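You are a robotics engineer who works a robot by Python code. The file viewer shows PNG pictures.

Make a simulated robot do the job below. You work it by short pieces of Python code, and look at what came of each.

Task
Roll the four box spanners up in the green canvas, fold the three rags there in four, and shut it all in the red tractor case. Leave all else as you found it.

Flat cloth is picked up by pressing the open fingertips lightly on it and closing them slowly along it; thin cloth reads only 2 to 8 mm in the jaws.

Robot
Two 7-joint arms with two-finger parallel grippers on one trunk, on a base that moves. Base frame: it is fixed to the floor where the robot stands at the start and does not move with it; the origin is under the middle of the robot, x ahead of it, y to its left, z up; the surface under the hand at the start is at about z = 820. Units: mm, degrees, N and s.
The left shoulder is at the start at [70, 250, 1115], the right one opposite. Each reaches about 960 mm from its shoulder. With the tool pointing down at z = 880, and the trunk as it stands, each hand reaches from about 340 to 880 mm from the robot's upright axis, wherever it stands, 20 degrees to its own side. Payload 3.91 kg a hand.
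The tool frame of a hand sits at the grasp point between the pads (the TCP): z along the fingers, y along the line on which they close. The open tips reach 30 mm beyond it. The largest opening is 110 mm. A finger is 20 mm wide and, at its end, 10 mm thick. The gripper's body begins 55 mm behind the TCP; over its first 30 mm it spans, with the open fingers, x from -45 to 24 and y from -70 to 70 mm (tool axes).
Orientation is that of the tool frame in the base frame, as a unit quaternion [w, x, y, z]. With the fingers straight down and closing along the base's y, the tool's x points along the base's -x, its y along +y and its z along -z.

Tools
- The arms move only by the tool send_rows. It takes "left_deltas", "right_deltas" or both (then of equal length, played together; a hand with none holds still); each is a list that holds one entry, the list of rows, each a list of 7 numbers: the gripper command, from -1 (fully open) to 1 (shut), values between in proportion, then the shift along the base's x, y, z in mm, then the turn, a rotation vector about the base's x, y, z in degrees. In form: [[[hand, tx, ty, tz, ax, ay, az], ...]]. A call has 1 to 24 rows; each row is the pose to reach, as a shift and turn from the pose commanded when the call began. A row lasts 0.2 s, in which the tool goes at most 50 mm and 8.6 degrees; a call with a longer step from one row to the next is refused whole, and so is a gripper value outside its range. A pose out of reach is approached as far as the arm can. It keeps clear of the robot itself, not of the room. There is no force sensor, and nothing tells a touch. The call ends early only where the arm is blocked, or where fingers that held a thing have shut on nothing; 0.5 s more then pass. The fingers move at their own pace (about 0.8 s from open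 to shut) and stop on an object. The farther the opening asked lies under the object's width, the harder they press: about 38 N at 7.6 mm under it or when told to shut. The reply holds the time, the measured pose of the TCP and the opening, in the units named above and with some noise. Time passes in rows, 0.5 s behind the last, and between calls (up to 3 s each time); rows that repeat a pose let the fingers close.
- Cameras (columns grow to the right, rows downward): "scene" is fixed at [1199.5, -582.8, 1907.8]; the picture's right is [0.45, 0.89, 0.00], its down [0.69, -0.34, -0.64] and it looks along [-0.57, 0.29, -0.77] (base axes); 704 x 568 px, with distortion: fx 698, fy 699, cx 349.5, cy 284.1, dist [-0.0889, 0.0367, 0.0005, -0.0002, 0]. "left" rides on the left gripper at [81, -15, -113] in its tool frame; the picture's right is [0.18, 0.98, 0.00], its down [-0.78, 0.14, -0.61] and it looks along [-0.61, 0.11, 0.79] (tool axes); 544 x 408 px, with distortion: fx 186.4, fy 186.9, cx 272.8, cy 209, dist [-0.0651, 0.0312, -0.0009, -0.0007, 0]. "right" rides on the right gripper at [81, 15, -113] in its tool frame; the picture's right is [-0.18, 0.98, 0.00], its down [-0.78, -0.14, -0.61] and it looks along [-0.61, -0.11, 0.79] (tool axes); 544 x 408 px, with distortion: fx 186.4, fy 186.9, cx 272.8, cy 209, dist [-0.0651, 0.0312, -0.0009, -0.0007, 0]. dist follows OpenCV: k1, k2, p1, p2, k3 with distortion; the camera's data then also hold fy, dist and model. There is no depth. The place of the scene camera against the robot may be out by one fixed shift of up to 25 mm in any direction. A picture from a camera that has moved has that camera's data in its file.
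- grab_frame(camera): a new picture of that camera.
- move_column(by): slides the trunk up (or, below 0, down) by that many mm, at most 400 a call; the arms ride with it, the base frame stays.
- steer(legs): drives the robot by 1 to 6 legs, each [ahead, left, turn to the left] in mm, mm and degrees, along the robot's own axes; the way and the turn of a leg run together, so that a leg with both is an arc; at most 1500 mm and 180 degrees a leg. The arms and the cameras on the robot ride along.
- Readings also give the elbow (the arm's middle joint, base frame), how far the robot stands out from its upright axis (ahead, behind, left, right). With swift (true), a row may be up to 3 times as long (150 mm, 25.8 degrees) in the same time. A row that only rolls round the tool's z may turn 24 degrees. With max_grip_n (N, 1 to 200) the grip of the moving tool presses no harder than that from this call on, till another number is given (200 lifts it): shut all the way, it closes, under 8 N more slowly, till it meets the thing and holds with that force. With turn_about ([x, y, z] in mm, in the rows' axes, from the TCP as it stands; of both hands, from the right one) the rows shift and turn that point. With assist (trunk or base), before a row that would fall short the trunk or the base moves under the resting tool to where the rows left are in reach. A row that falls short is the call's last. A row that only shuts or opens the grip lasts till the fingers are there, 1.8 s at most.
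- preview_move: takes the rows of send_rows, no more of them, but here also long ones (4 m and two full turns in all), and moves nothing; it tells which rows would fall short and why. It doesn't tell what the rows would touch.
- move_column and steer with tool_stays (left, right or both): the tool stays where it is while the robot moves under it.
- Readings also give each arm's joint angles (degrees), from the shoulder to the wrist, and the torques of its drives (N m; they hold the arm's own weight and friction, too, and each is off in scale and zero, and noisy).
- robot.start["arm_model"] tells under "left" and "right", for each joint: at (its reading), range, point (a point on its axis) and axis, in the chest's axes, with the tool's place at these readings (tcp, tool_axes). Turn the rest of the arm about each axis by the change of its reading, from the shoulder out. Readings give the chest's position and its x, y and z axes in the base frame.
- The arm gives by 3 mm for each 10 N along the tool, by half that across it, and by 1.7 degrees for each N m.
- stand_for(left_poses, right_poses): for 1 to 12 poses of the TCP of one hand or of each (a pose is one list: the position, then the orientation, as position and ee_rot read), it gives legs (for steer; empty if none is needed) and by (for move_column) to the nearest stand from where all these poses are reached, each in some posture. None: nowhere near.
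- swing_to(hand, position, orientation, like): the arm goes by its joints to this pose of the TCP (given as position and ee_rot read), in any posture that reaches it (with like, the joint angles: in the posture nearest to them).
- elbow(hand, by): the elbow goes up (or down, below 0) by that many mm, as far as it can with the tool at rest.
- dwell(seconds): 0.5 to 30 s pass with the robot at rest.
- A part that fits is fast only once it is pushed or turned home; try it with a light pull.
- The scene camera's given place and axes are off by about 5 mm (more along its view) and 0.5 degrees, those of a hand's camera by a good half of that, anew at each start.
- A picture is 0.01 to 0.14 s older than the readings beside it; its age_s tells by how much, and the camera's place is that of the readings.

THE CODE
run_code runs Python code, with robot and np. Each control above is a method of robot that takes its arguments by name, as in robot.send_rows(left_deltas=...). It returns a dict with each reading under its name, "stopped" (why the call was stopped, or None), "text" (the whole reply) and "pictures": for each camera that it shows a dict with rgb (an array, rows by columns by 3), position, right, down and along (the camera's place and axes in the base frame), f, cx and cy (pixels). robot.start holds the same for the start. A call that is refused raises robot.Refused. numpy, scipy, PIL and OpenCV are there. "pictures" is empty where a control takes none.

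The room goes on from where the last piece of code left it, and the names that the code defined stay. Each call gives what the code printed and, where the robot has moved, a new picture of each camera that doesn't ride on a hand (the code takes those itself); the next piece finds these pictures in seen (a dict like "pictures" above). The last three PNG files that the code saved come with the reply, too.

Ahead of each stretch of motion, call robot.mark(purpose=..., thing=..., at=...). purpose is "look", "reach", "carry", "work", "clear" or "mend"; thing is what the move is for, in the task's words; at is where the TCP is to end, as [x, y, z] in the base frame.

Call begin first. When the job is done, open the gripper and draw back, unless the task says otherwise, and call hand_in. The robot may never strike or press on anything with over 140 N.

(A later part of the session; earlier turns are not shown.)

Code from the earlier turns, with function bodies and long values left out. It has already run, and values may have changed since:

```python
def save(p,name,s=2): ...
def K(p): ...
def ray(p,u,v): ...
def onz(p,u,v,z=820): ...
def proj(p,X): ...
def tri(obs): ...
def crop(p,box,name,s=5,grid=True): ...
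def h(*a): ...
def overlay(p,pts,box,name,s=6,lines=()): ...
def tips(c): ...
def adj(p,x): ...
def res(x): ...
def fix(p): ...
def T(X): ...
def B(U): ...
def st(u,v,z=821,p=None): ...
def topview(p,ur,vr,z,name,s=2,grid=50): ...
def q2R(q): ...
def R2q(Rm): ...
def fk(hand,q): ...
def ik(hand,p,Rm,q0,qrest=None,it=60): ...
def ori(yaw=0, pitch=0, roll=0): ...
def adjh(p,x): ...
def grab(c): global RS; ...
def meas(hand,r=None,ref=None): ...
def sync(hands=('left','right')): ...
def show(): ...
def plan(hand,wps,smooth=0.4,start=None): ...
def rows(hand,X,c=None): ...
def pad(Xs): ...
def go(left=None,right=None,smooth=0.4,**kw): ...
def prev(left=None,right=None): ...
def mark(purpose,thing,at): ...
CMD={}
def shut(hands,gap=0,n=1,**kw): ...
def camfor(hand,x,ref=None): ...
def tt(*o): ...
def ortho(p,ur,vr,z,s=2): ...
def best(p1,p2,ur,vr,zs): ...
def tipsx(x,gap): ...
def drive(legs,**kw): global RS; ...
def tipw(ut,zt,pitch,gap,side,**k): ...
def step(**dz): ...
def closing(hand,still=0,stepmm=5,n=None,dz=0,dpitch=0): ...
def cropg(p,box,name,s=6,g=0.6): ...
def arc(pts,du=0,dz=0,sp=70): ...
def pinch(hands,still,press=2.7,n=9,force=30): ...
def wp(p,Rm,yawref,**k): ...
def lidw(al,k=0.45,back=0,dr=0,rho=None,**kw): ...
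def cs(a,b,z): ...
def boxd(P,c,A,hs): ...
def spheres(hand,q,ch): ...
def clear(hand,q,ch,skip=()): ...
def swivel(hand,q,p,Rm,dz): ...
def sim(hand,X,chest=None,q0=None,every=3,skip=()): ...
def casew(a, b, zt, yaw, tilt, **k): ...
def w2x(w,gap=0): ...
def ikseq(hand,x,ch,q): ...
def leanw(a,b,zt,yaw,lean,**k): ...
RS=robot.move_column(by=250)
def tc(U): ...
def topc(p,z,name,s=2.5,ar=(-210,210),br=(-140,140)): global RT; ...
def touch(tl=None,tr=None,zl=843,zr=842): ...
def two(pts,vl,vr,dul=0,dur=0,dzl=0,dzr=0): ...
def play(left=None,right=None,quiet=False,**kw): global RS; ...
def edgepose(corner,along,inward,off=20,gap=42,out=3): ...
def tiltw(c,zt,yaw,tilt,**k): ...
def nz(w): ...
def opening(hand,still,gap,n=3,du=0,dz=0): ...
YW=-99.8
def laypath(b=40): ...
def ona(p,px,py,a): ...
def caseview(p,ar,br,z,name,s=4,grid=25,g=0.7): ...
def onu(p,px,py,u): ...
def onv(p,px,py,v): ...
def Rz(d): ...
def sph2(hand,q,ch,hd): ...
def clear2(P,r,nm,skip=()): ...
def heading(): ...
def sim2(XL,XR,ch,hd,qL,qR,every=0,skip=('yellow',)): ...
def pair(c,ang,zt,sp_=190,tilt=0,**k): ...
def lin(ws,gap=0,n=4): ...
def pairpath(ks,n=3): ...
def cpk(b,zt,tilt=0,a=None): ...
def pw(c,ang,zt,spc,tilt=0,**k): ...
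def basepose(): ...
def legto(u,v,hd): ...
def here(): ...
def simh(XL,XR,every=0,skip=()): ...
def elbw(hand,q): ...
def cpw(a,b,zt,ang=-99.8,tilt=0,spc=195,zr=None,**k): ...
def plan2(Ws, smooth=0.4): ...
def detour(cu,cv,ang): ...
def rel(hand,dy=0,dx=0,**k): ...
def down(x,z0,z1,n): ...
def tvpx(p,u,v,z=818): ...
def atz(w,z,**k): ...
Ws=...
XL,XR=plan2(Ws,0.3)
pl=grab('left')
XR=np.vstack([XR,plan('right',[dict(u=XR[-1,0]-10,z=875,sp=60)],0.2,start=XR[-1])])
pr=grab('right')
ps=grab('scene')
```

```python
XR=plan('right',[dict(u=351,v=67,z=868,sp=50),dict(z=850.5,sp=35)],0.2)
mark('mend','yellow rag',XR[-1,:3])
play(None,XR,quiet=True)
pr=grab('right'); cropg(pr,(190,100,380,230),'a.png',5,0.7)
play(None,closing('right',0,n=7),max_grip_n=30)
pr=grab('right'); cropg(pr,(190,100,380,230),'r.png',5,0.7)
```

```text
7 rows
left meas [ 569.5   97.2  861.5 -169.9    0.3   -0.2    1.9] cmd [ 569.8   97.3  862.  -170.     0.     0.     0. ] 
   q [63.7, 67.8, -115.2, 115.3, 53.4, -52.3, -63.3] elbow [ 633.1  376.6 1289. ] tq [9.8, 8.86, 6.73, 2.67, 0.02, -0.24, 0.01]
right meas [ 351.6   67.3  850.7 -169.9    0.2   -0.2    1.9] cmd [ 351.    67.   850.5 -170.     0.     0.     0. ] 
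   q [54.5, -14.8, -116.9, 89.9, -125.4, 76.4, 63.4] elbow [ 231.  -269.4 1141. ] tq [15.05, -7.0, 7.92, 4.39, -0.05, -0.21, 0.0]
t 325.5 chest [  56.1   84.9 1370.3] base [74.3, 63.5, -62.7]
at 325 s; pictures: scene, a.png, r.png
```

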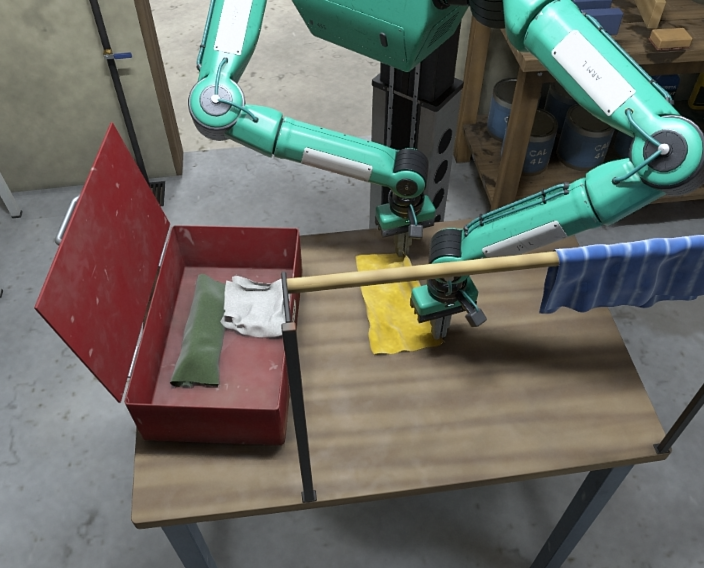

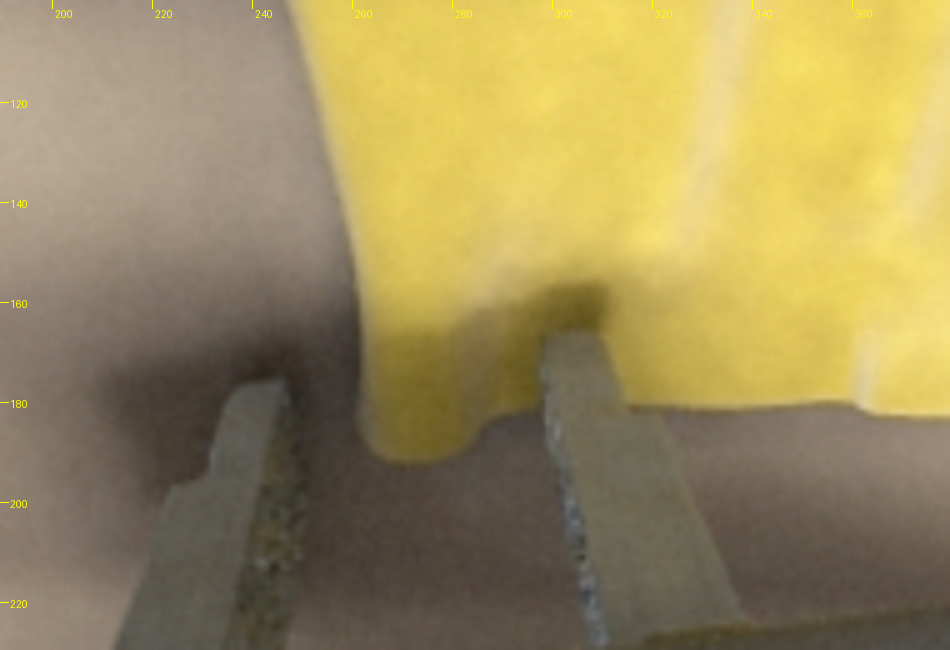

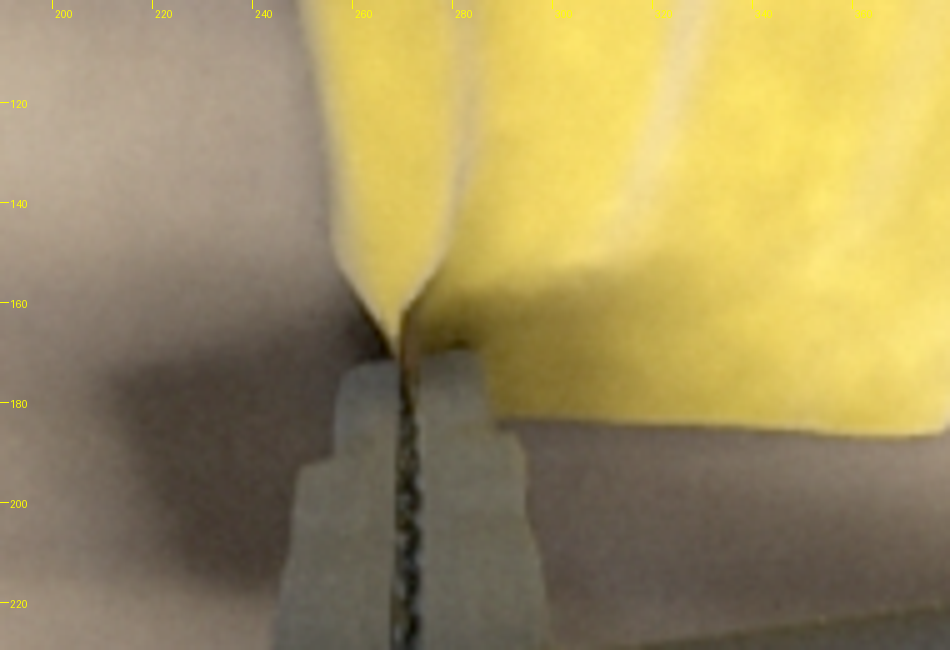

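```python
c=(CMD['left'][:3]+CMD['right'][:3])/2; dd=CMD['left'][:3]-CMD['right'][:3]; SPC=float(np.hypot(*dd[:2])); ang=np.degrees(np.arctan2(dd[1],dd[0]))-90; print(c,SPC,ang)
def pw2(c,ang,zt,spc,dyaw=0,tilt=0,zr=None,**k):
    d=Rz(ang)@np.array([0,1,0.]); out=[]
    for s in (1,-1):
        out.append(tiltw(np.array([c[0],c[1],0])+s*spc/2*d,zt if (s==1 or zr is None) else zr,ang-90+dyaw,tilt,**k))
    return out
d=Rz(ang)@np.array([1,0,0.])
Ws=[pw2(c+15*d,ang,880,SPC,2,sp=90),pw2(c+60*d,ang,990,SPC,1,sp=120),pw2(c+85*d,ang-3,1085,SPC,0,sp=120)]
XL,XR=plan2(Ws,0.3); simh(XL,XR,every=4); prev(XL,XR)
mark('mend','yellow rag',np.array([*(c+85*d)[:2],1115]))
play(XL,XR,max_grip_n=30)
pl=grab('left'); pr=grab('right'); ps=grab('scene')
cropg(pl,(190,70,400,230),'l.png',4,0.6); cropg(pr,(180,40,400,230),'r.png',4,0.6); cropg(ps,(290,130,470,370),'c.png',4,0.7)
```

```text
[460.4  82.1 856.2] 220.87864254520406 -82.12786381144721
0  l [  64.   68. -115.  115.   54.  -53.  -63.] e0 (52, 'blue', 'elbow') r [  55.  -14. -117.   91. -125.   76.   63.] e0 (104, 'lid', 'elbow') 68
4  l [  70.   70. -113.  121.   60.  -60.  -65.] e0 (53, 'blue', 'elbow') r [  61.  -12. -111.  100. -120.   82.   65.] e0 (80, 'lid', 'elbow') 68
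8  l [  79.   70. -107.  126.   70.  -71.  -67.] e0 (55, 'blue', 'elbow') r [  69.   -8. -102.  109. -113.   88.   66.] e0 (57, 'lid', 'elbow') 68
12  l [  88.   69. -102.  128.   82.  -80.  -71.] e0 (61, 'blue', 'elbow') r [  75.   -6.  -92.  113. -104.   95.   70.] e0 (62, 'lid', 'elbow') 69
14  l [  89.   68. -101.  128.   83.  -81.  -71.] e0 (62, 'blue', 'elbow') r [  75.   -6.  -91.  114. -103.   96.   70.] e0 (64, 'lid', 'elbow') 69
{'left': [(52, 'blue', 'elbow', 0), 0, 16], 'right': [(56, 'lid', 'elbow', 9), 0, 9], 'self': (68, 'box', 'cam', 0)}
every row is in reach
15 rows
left meas [ 582.7    7.2 1114.6 -175.1    0.3   -0.2    1.9] cmd [ 582.1    7.3 1115.  -175.1    0.     0.     0. ] 
   q [89.6, 69.0, -100.8, 128.1, 83.0, -81.1, -71.5] elbow [ 645.2  368.  1365. ] tq [12.24, 1.94, 9.13, -0.35, -0.24, -0.24, 0.03]
right meas [ 362.7  -12.  1115.5 -175.2    0.1    0.1    1.9] cmd [ 362.   -11.5 1115.  -175.1    0.     0.     0. ] 
   q [75.4, -6.3, -91.0, 113.9, -103.2, 96.4, 70.8] elbow [ 247.8 -363.  1269.8] tq [19.08, -1.42, 9.66, 2.33, 0.1, -0.1, 0.01]
t 329.5 chest [  56.3   84.2 1369.9] base [74.3, 63.5, -62.7]
at 330 s; pictures: scene, l.png, r.png, c.png
```

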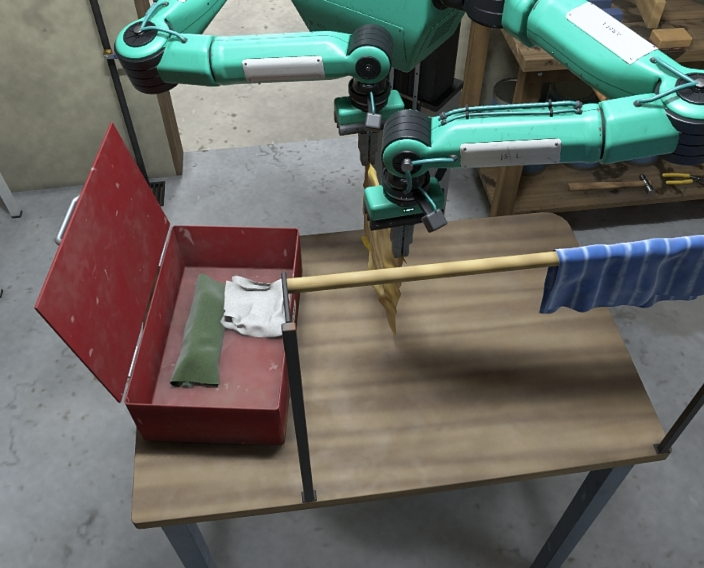

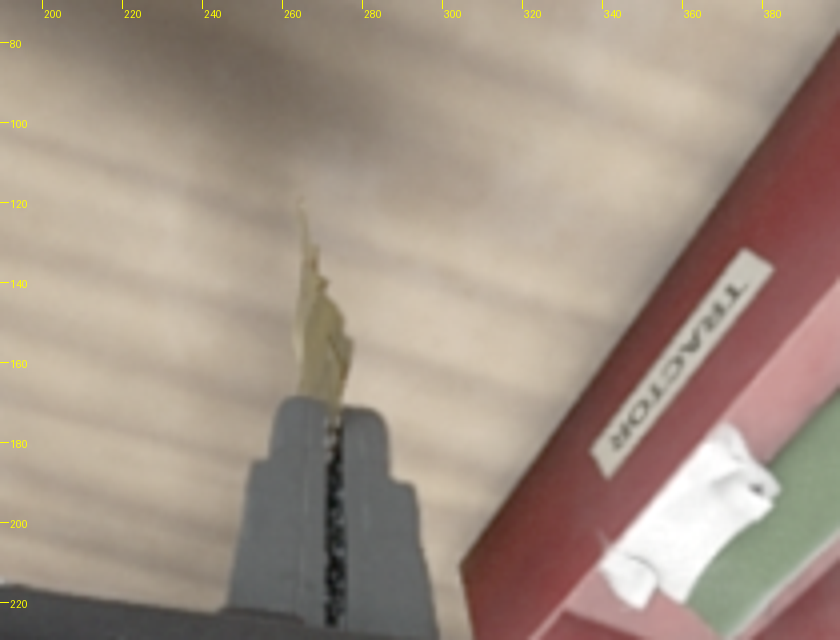

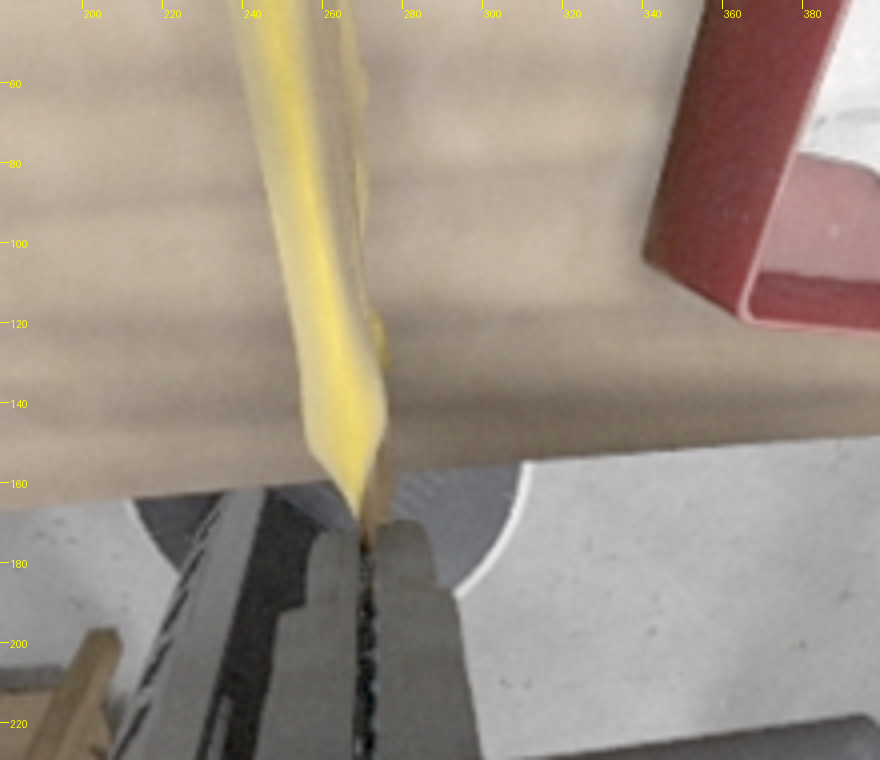

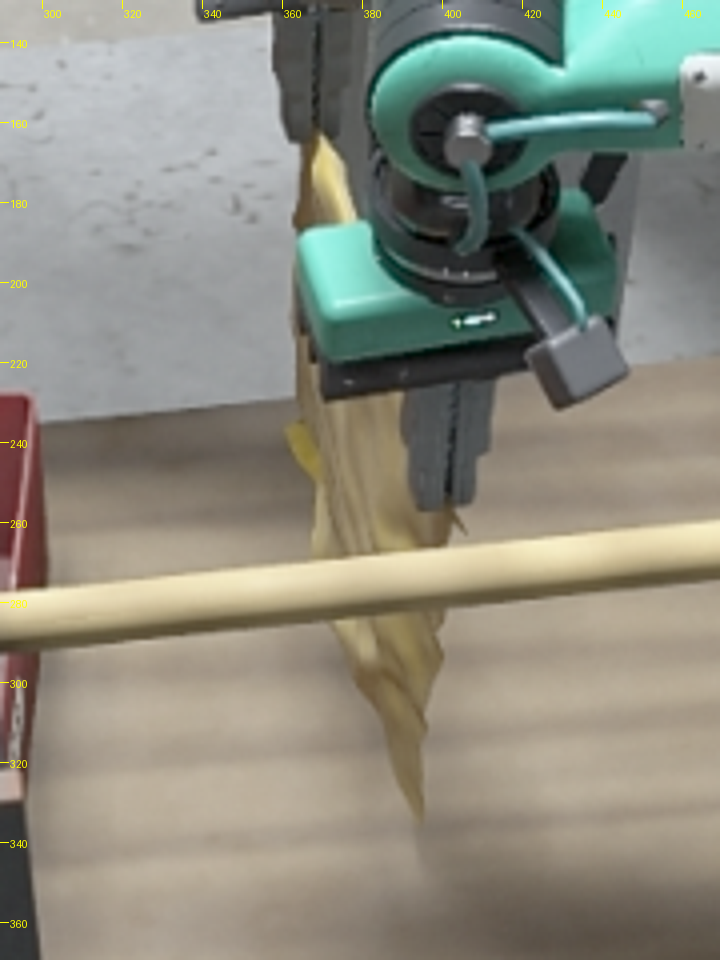

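```python
print(tt((ps,395,334),(pl,264.5,119)))
for q in [(274,118),(275,128),(272,122)]: print(q,tt((ps,361,236),(pr,*q)),tt((ps,367,249),(pr,*q)))
print([proj(ps,B(np.array([358,-12,z]))).round() for z in (950,920,900,880,860)])
def cq(b,zt,a=0,ang=-99.8,zr=None,tilt=0,**k): return pw2(cs(a,b,0),ang,zt,SPC,tilt=tilt,zr=zr,**k)
c=(CMD['left'][:3]+CMD['right'][:3])/2
Wc=[pw2(c+np.array([0,-30,0]),-88,1170,SPC,sp=130),cq(160,1185,-55,-96,sp=170),cq(100,1170,-15,sp=150),cq(102,1075,sp=130),cq(100,1040,sp=60),cq(-12,925,zr=938,sp=80),cq(20,900,zr=915,sp=70),cq(55,858,zr=875,sp=70)]
XL,XR=plan2(Wc,0.4); simh(XL,XR,every=4)
```

```text
(array([573. ,  14.4, 840.8]), [4.4, 4.4])
(274, 118) (array([371.2, -18.7, 900.3]), [5.7, 5.7]) (array([362.5, -11.4, 853. ]), [1.0, 1.0])
(275, 128) (array([350. , -17. , 878.4]), [4.1, 4.1]) (array([338.3,  -9.2, 827.3]), [3.1, 3.1])
(272, 122) (array([363.3, -16. , 891.9]), [7.1, 7.1]) (array([353.1,  -8.2, 842.4]), [0.5, 0.5])
[array([[367., 213.]]), array([[366., 224.]]), array([[366., 231.]]), array([[366., 238.]]), array([[366., 245.]])]
0  l [  90.   68. -101.  128.   84.  -82.  -71.] e0 (62, 'blue', 'elbow') r [  76.   -6.  -90.  114. -103.   97.   70.] e0 (63, 'lid', 'elbow') 69
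4  l [ 97.  61. -95. 122.  94. -89. -74.] e0 (70, 'blue', 'elbow') r [ 81.  -3. -81. 115. -94. 102.  72.] e0 (86, 'lid', 'elbow') 68
8  l [ 96.  44. -94. 100.  95. -89. -87.] e0 (49, 'brR', 'cam') r [ 82.   6. -79. 108. -94. 102.  64.] e0 (105, 'lid', 'elbow') 69
12  l [ 91.  37. -97.  88.  91. -84. -95.] e0 (20, 'brR', 'cam') r [  78.    8.  -83.  102. -101.   97.   58.] e0 (93, 'lid', 'elbow') 69
16  l [ 85.  36. -99.  85.  87. -78. -96.] e0 (33, 'blue', 'elbow') r [  73.    8.  -88.   99. -106.   92.   56.] e0 (78, 'lid', 'fore') 69
20  l [  82.   29. -100.   76.   86.  -75.  -97.] e0 (44, 'blue', 'elbow') r [  71.   13.  -90.   97. -109.   88.   51.] e0 (63, 'lid', 'fore') 67
24  l [  78.   21. -100.   65.   86.  -72. -100.] e0 (74, 'rod', 'elbow') r [  68.   17.  -91.   94. -111.   84.   45.] e0 (43, 'lid', 'fore') 64
28  l [  74.   17. -101.   58.   85.  -70. -102.] e0 (81, 'lid', 'body') r [  66.   17.  -93.   91. -113.   81.   43.] e0 (36, 'lid', 'fore') 63
32  l [  71.   21. -102.   62.   83.  -66. -102.] e0 (27, 'wallL', 'body') r [  63.   12.  -95.   88. -117.   79.   45.] e0 (39, 'wallL', 'body') 62
35  l [  70.   22. -102.   62.   82.  -64. -102.] e0 (9, 'wallL', 'body') r [  62.   11.  -96.   87. -118.   78.   46.] e0 (22, 'wallL', 'body') 62
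{'left': [(9, 'wallL', 'body', 34), 0, 16], 'right': [(22, 'wallL', 'body', 34), 0, 12], 'self': (62, 'wrist', 'cam', 35)}
at 330 s; pictures: none, as the robot has not moved
```

```python
Wc=[pw2(c+np.array([0,-15,0]),-87,1195,SPC,sp=140),cq(165,1205,-62,-95,sp=170),cq(104,1200,-50,sp=150),cq(102,1130,-25,sp=130),cq(104,1085,3,sp=110),cq(104,1064,3,sp=50),cq(90,1046,3,sp=60),cq(35,985,3,sp=80),cq(-18,924,3,sp=70)]
XL,XR=plan2(Wc,0.4); simh(XL,XR); prev(XL,XR); print(len(XL))
mark('carry','yellow rag',cs(3,-18,954))
play(XL,XR,max_grip_n=30)
print(T(RS['left_elbow']),T(RS['right_elbow']))
pl=grab('left'); pr=grab('right'); ps=grab('scene')
a=caseview(pl,(-30,200),(-80,140),822,'a.png'); b=caseview(pr,(-200,60),(-80,140),838,'b.png'); cropg(ps,(150,230,330,420),'c.png',5,0.7)
```

```text
{'left': [(20, 'brR', 'cam', 15), 0, 16], 'right': [(26, 'lid', 'fore', 32), 0, 10], 'self': (68, 'wrist', 'cam', 5)}
every row is in reach
33
33 rows
left meas [ 651.4 -335.9  954.6 -189.6   -0.1    0.     1.9] cmd [ 650.7 -336.   954.  -189.8    0.     0.     0. ] 
   q [75.2, 15.1, -98.8, 55.8, 84.7, -71.3, -103.0] elbow [ 606.3   16.2 1266.9] tq [25.64, 0.8, 8.11, -0.56, 0.09, -0.18, -0.07]
right meas [ 433.9 -298.9  954.2 -189.9    0.1   -0.4    1.9] cmd [ 433.1 -298.5  954.  -189.8    0.     0.     0. ] 
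   q [71.1, 17.9, -98.8, 90.8, -109.2, 76.3, 42.7] elbow [ 118.7 -471.8 1242.1] tq [24.2, -0.31, 9.69, 2.72, -0.18, -0.16, 0.1]
t 338.7 chest [  56.2   81.1 1369.4] base [74.3, 63.5, -62.7]
[ 606.3   16.2 1266.9] [ 118.7 -471.8 1242.1]
at 339 s; pictures: scene, a.png, b.png, c.png
```

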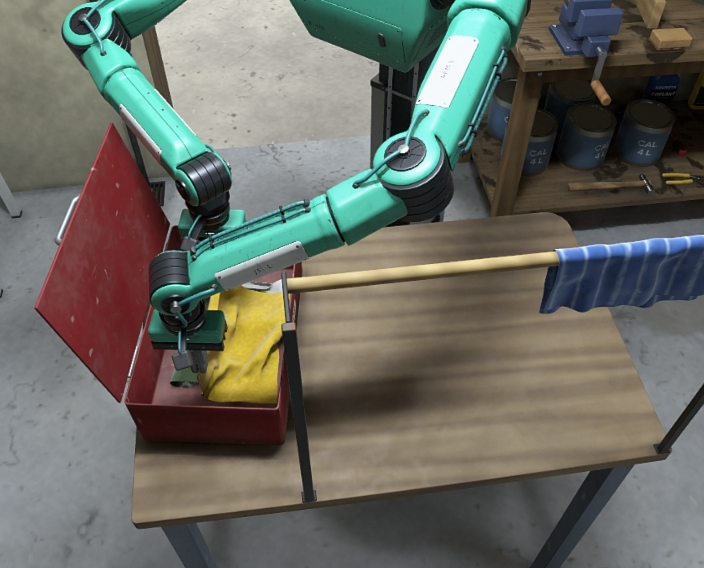

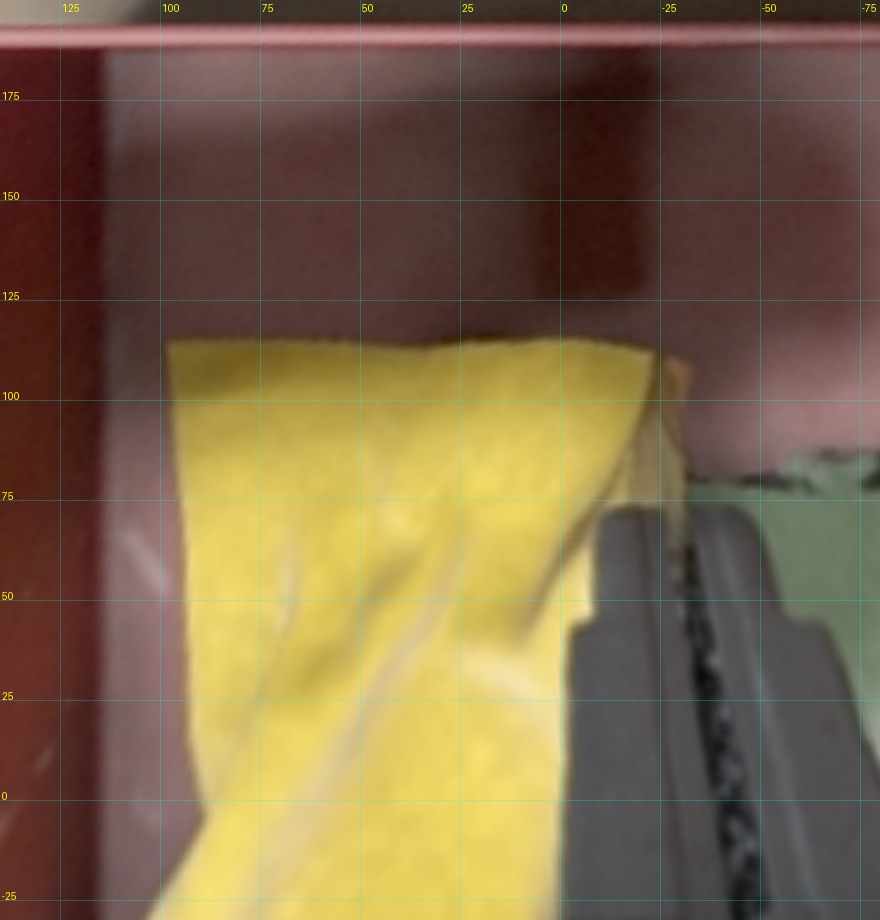

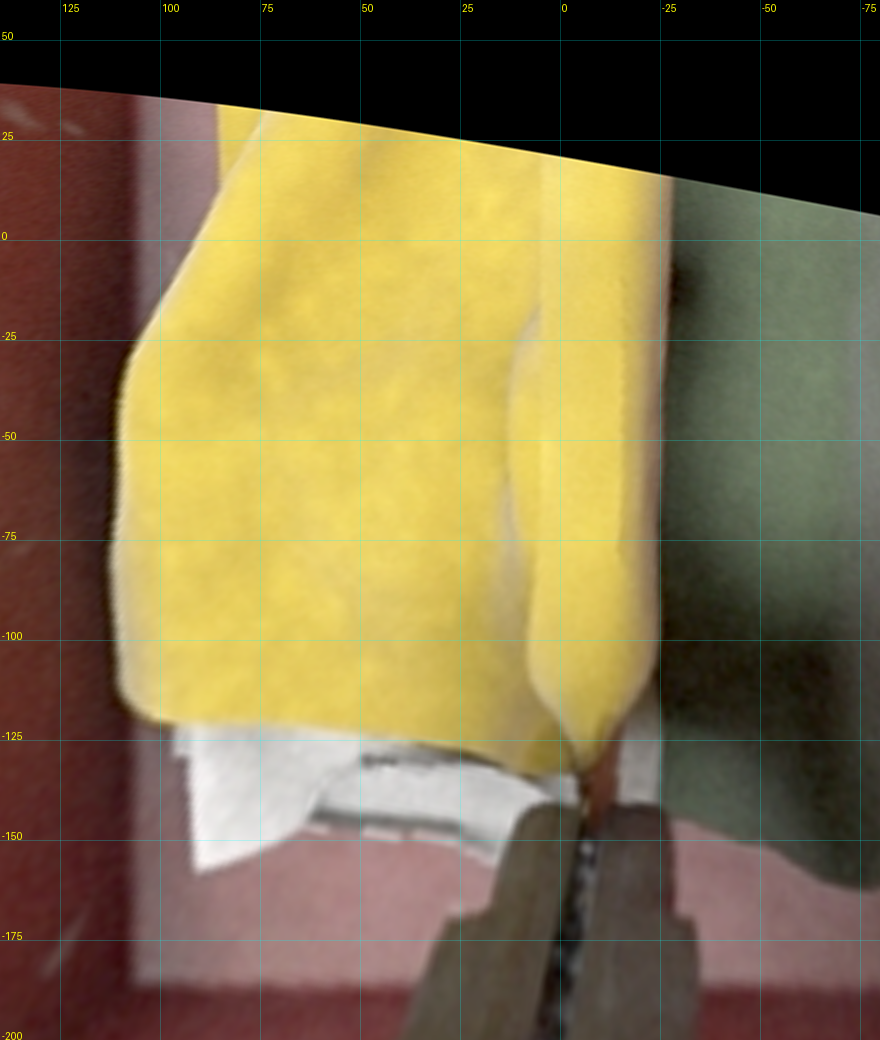

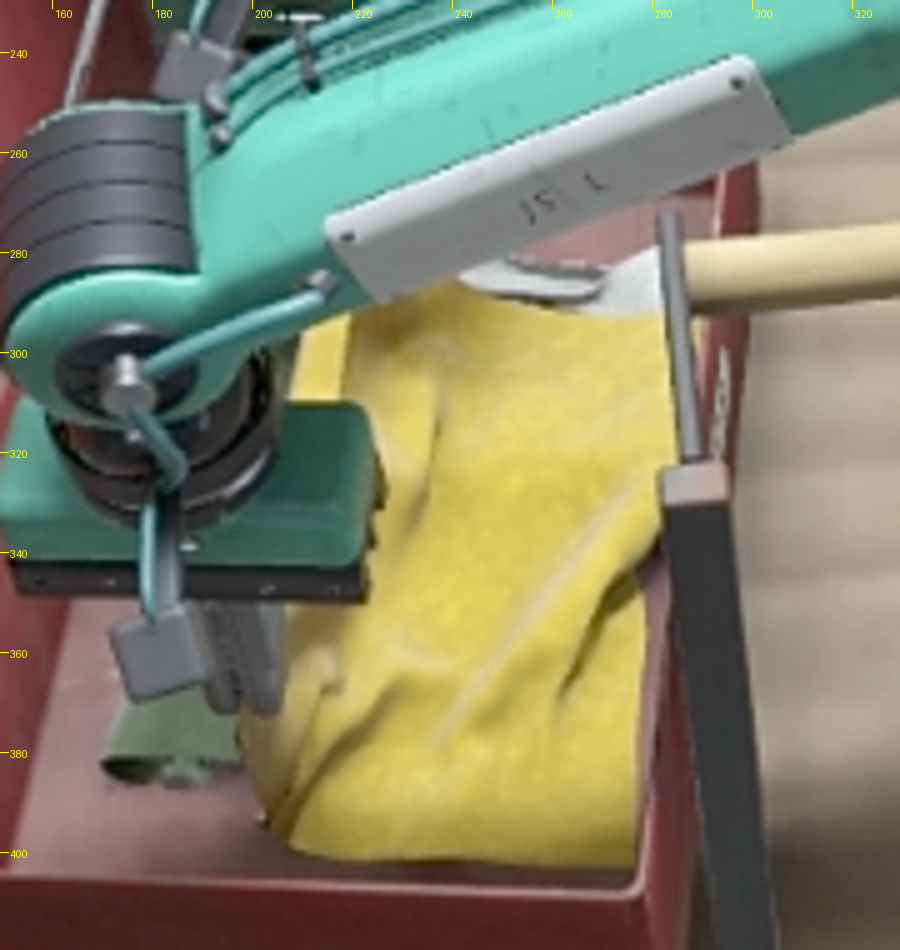

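```python
def cw(a,b,zt,tilt=0,yaw=-189.8,**k): return tiltw(cs(a,b,0),zt,yaw,tilt,**k)
aL,aR=3+SPC/2,3-SPC/2
Ws=[[cw(aL-1,-26,930,0,sp=45),cw(aR+2,-50,950,-9,sp=45)]]
XL,XR=plan2(Ws,0.3); simh(XL,XR)
mark('work','yellow rag',XR[-1,:3])
play(XL,XR,max_grip_n=30)
print(T(RS['left_elbow']),T(RS['right_elbow']))
pl=grab('left'); pr=grab('right'); ps=grab('scene')
a=caseview(pl,(-30,200),(-80,140),822,'a.png'); b=caseview(pr,(-200,60),(-80,140),838,'b.png'); cropg(ps,(150,230,330,420),'c.png',5,0.7)
```

```text
{'left': [(56, 'lid', 'body', 4), 0, 37], 'right': [(22, 'lid', 'fore', 0), 0, 34], 'self': (58, 'wrist', 'cam', 5)}
6 rows
left meas [ 648.5 -344.2  960.2 -189.6   -0.1    0.     1.9] cmd [ 648.4 -343.8  960.  -189.8    0.     0.     0. ] 
   q [75.5, 14.0, -98.4, 54.7, 84.8, -72.0, -103.1] elbow [ 602.4    9.6 1269. ] tq [26.44, 1.82, 8.48, 0.15, -0.09, -0.05, 0.0]
right meas [ 431.5 -326.1  979.7 -189.6    1.7   -8.8    2. ] cmd [ 430.4 -325.7  979.6 -189.7    1.5   -8.9    0. ] 
   q [75.1, 17.7, -100.8, 92.3, -111.9, 81.9, 44.8] elbow [ 125.4 -476.  1266.9] tq [24.63, 0.08, 9.64, 1.55, -0.14, 0.04, 0.03]
t 340.2 chest [  56.    80.8 1369.4] base [74.3, 63.5, -62.7]
[ 602.4    9.6 1269. ] [ 125.4 -476.  1266.9]
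at 340 s; pictures: scene, a.png, b.png, c.png
```

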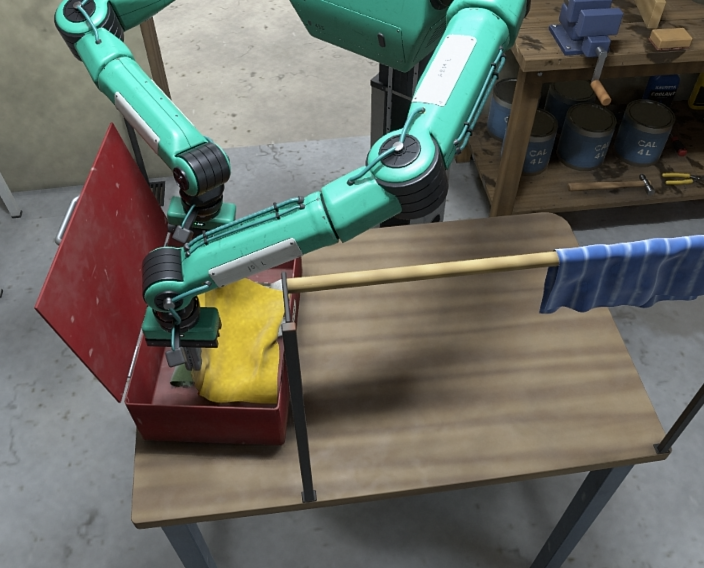

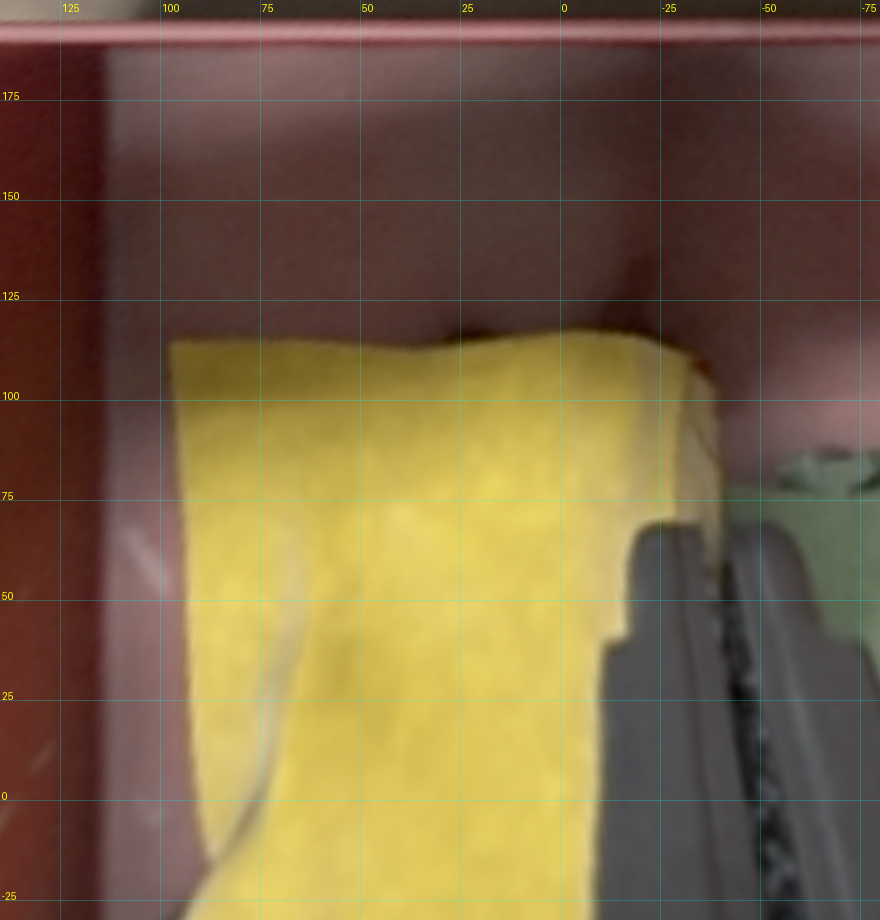

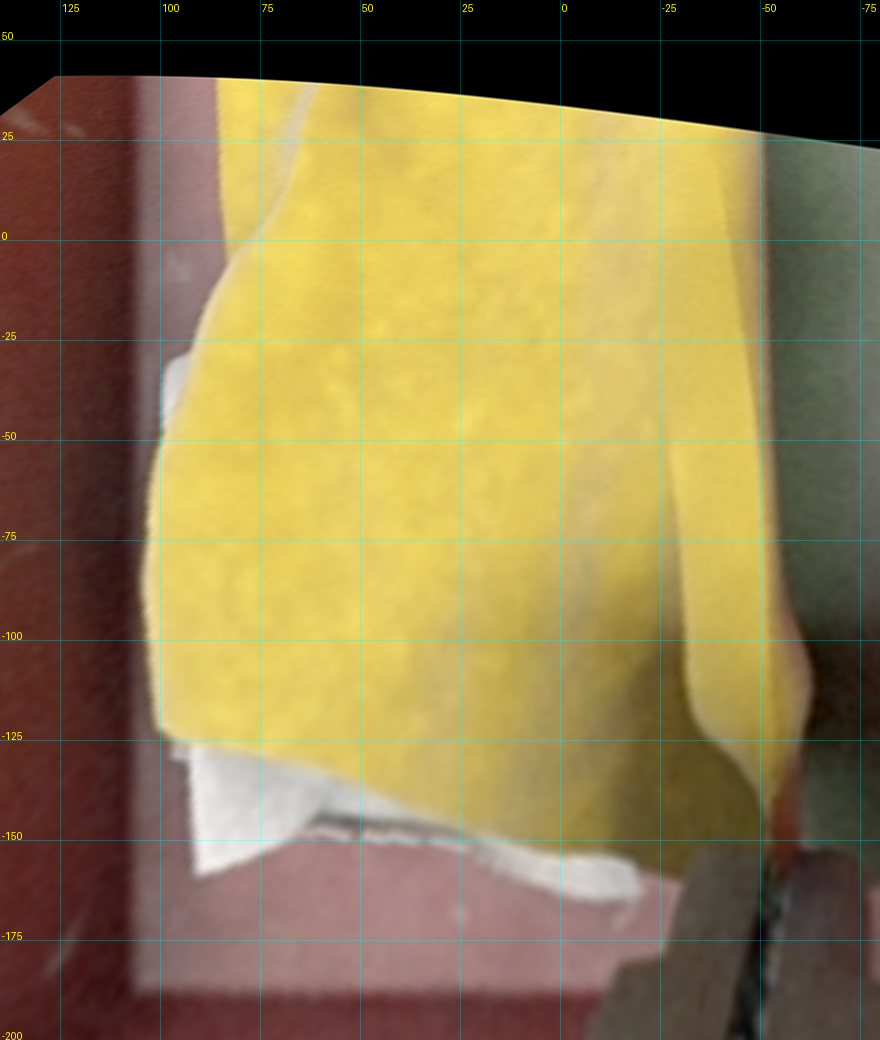

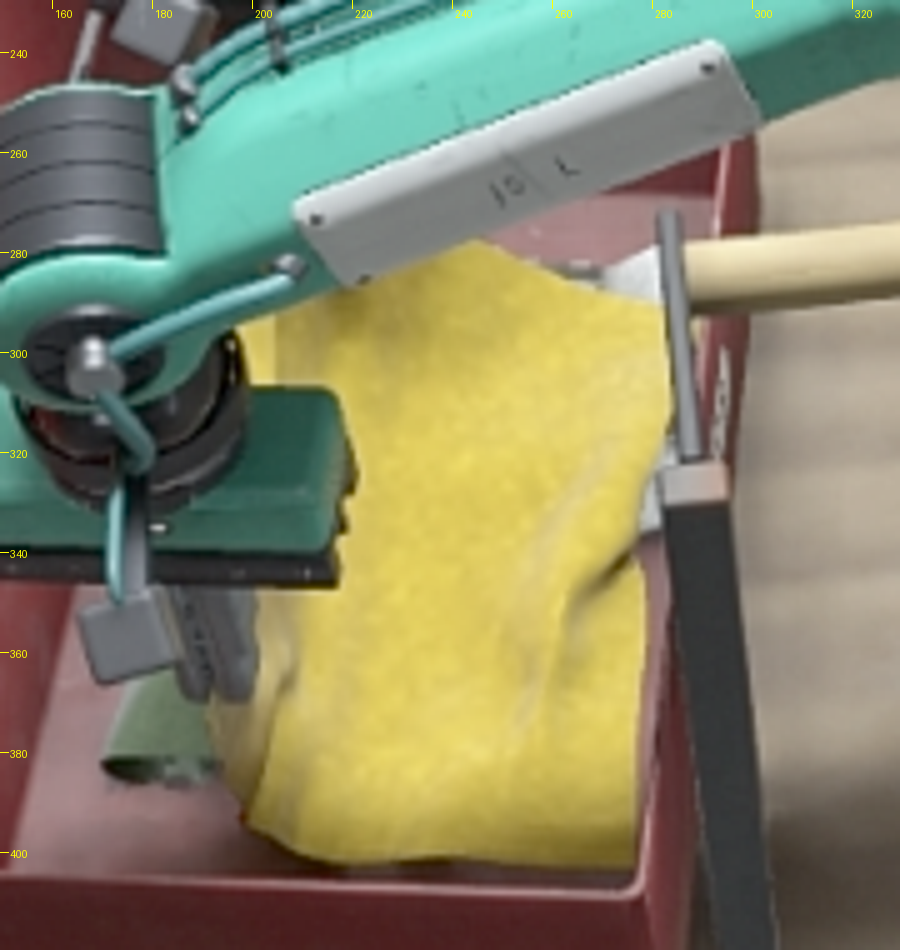

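```python
Ws=[[cw(aL-1,-26,908,0,sp=50),cw(aR+1,-26,926,-5,sp=50)],[cw(aL-2,14,893,2,sp=60),cw(aR-1,14,909,0,sp=60)],[cw(aL-3,50,858,5,sp=55),cw(aR-2,49,874,3,sp=55)]]
XL,XR=plan2(Ws,0.3); simh(XL,XR)
mark('work','yellow rag',(XL[-1,:3]+XR[-1,:3])/2)
play(XL,XR,max_grip_n=30)
pl=grab('left'); pr=grab('right'); ps=grab('scene')
a=caseview(pl,(-30,200),(-80,140),826,'a.png'); b=caseview(pr,(-200,60),(-80,140),842,'b.png'); cropg(ps,(150,230,330,420),'c.png',5,0.7)
```

```text
{'left': [(22, 'wallL', 'body', 12), 0, 36], 'right': [(25, 'lid', 'fore', 1), 0, 34], 'self': (58, 'wrist', 'cam', 1)}
13 rows
left meas [ 659.4 -271.6  887.4 -189.7   -0.8    4.9    1.9] cmd [ 658.9 -271.1  887.9 -189.8   -0.8    4.9    0. ] 
   q [71.3, 19.1, -103.6, 58.5, 83.0, -68.8, -102.5] elbow [ 614.5   46.2 1243.2] tq [25.0, 2.76, 7.33, -0.45, -0.2, -0.15, 0.07]
right meas [ 443.1 -233.9  904.1 -189.7   -0.3    2.9    1.9] cmd [ 442.2 -233.6  904.  -189.8   -0.5    3.     0. ] 
   q [65.2, 11.9, -99.9, 86.9, -112.3, 72.7, 45.7] elbow [ 141.9 -436.7 1201.9] tq [23.77, -0.62, 9.34, 3.49, -0.07, -0.26, 0.06]
t 343.3 chest [  56.2   81.2 1370.1] base [74.3, 63.5, -62.7]
at 343 s; pictures: scene, a.png, b.png, c.png
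```

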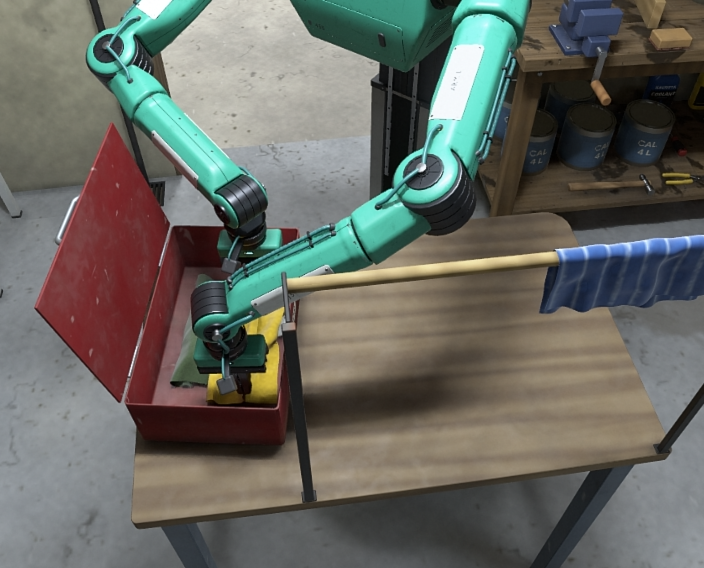

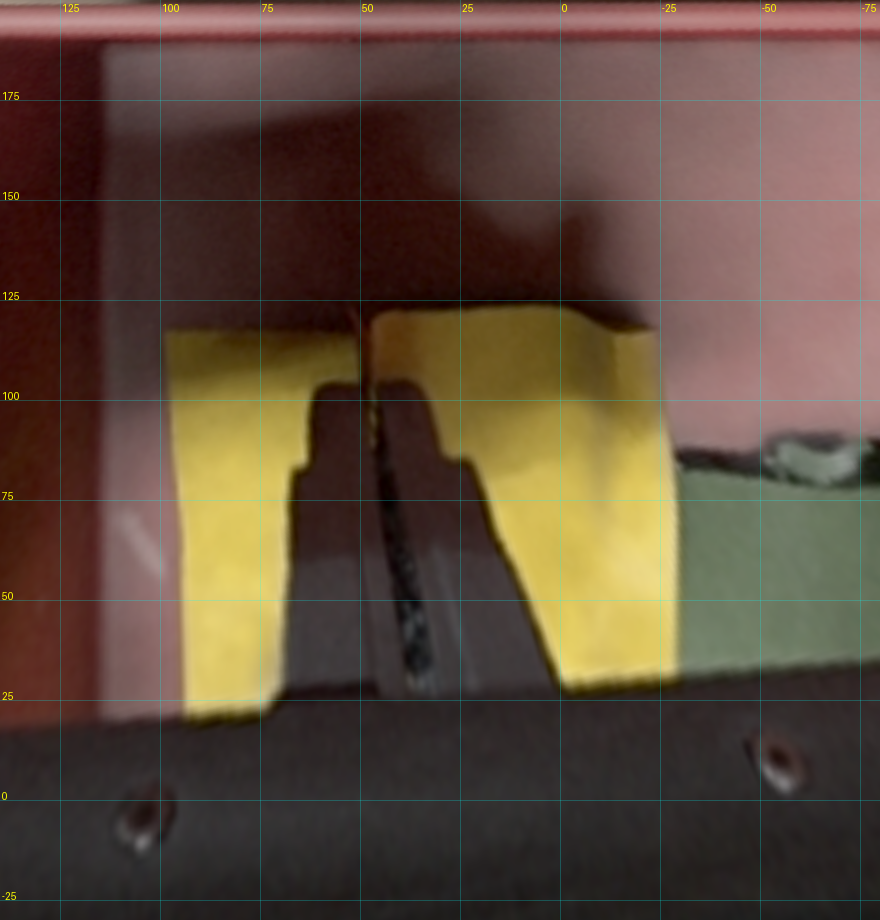

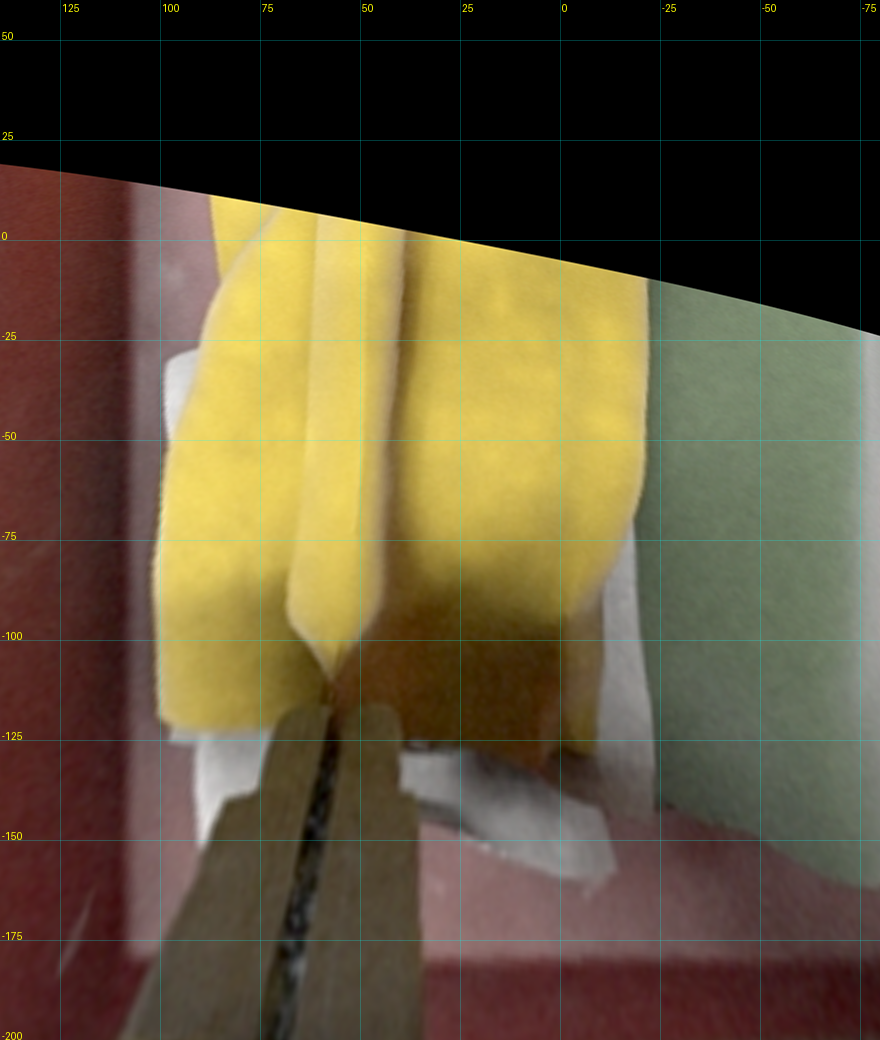

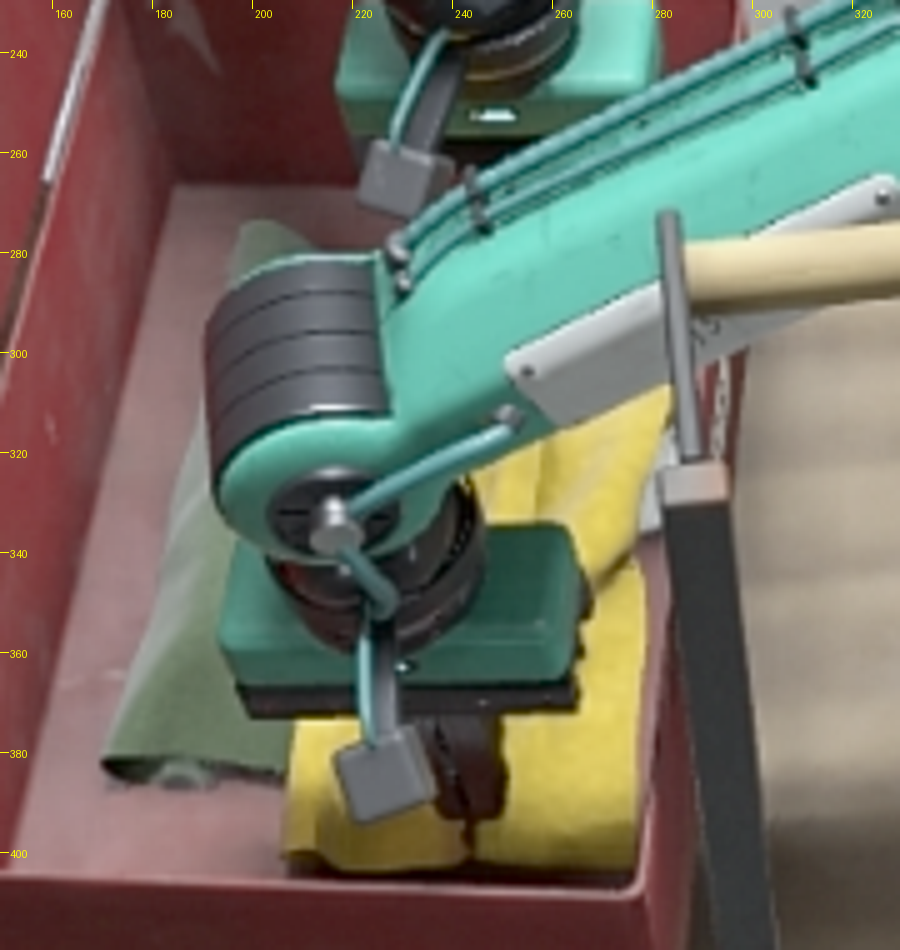

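```python
Ws=[[cw(aL-3,60,858,6,sp=45),cw(aR-2,60,872,5,sp=45)]]
XL,XR=plan2(Ws,0.2)
def openfrom(x,still,gap,n=4,dz=0,g0=2):
    yd=ori(*x[3:6])[:,1]; out=[]
    for k in range(1,n+1):
        y=x.copy(); y[6]=g0+(gap-g0)*k/n; y[:3]-=still*yd*(y[6]-g0)/2; y[2]+=dz*k/n; out.append(y)
    return np.array(out)
XL=np.vstack([XL,openfrom(XL[-1],1,28,dz=4)]); XR=np.vstack([XR,openfrom(XR[-1],1,28,dz=4)])
XL2=plan('left',[cw(aL-5,72,905,2,gap=36,sp=90),casew(103,48,910,-140,0,gap=43),casew(103,38,880,YW,0)],0.3,start=XL[-1])
XR2=plan('right',[cw(aR-2,70,930,2,gap=36,sp=110),cw(-150,75,1060,0,sp=200),cw(-270,75,1170,0,yaw=-170,sp=200)],0.3,start=XR[-1])
XLa=np.vstack([XL,XL2]); XRa=np.vstack([XR,XR2]); simh(XLa,XRa,every=4); prev(XLa,XRa)
```

```text
0  l [  71.   19. -104.   58.   83.  -69. -103.] e0 (19, 'wallL', 'body') r [  64.   12. -100.   86. -112.   72.   45.] e0 (27, 'wallL', 'body') 61
4  l [  71.   21. -104.   61.   83.  -70. -102.] e0 (13, 'wallL', 'body') r [  64.   11.  -99.   86. -111.   72.   45.] e0 (25, 'wallL', 'body') 61
8  l [  73.   25. -104.   67.   83.  -69. -100.] e0 (34, 'wallL', 'body') r [  67.   11.  -99.   89. -111.   75.   48.] e0 (52, 'lid', 'fore') 59
12  l [  74.   26. -102.   70.   82.  -69.  -76.] e0 (53, 'wallL', 'body') r [  77.   14.  -93.  105. -104.   87.   58.] e0 (87, 'lid', 'fore') 90
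16  l [  73.   25. -100.   68.   82.  -69.  -45.] e0 (56, 'wallL', 'body') r [ 85.  21. -85. 127. -92.  95.  55.] e0 (174, 'lid', 'fore') 210
20  l [ 71.  22. -99.  64.  80. -68. -15.] e0 (43, 'wallF', 'body') r [ 87.  22. -84. 130. -89.  96.  54.] e0 (189, 'lid', 'fore') 235
22  l [ 70.  22. -99.  64.  80. -68. -11.] e0 (42, 'wallF', 'body') r [ 87.  22. -84. 130. -89.  96.  54.] e0 (189, 'lid', 'fore') 235
{'left': [(13, 'wallL', 'body', 4), 0, 42], 'right': [(24, 'wallL', 'body', 3), 0, 14], 'self': (57, 'wrist', 'cam', 9)}
every row is in reach
at 343 s; pictures: scene
```

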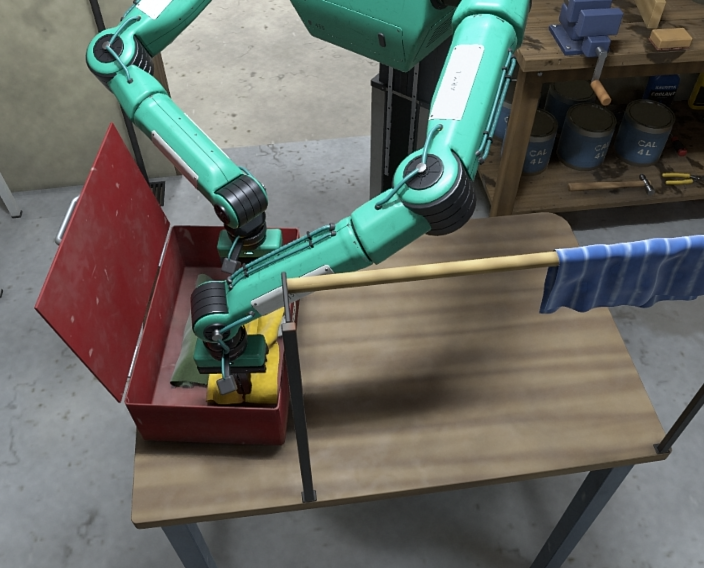

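```python
mark('clear','yellow rag',XLa[-1,:3])
play(XLa,XRa,max_grip_n=30)
pl=grab('left'); pr=grab('right'); ps=grab('scene')
a=caseview(pl,(-60,200),(-80,140),826,'a.png'); b=caseview(pr,(-200,160),(-80,140),838,'b.png',s=3); cropg(ps,(150,230,330,420),'c.png',5,0.7)
```

```text
23 rows
left meas [ 650.6 -279.2  910.3  -99.6   -0.1    0.1   43.9] cmd [ 650.  -279.1  910.   -99.8    0.     0.    43. ] 
   q [70.7, 22.2, -98.5, 64.4, 79.6, -68.3, -10.0] elbow [ 623.3   66.4 1242.9] tq [24.89, 2.33, 8.49, 0.49, 0.04, -0.11, 0.0]
right meas [ 289.7 -179.6 1200.4 -169.9    0.3    0.1   35.4] cmd [ 288.7 -179.1 1200.  -170.     0.     0.    36. ] 
   q [87.9, 22.0, -84.3, 130.5, -88.3, 95.2, 54.5] elbow [ 109.3 -500.3 1359. ] tq [19.97, 0.67, 8.57, -0.11, -0.1, -0.2, 0.04]
t 348.3 chest [  55.7   81.4 1370.8] base [74.3, 63.5, -62.7]
at 348 s; pictures: scene, a.png, b.png, c.png
```

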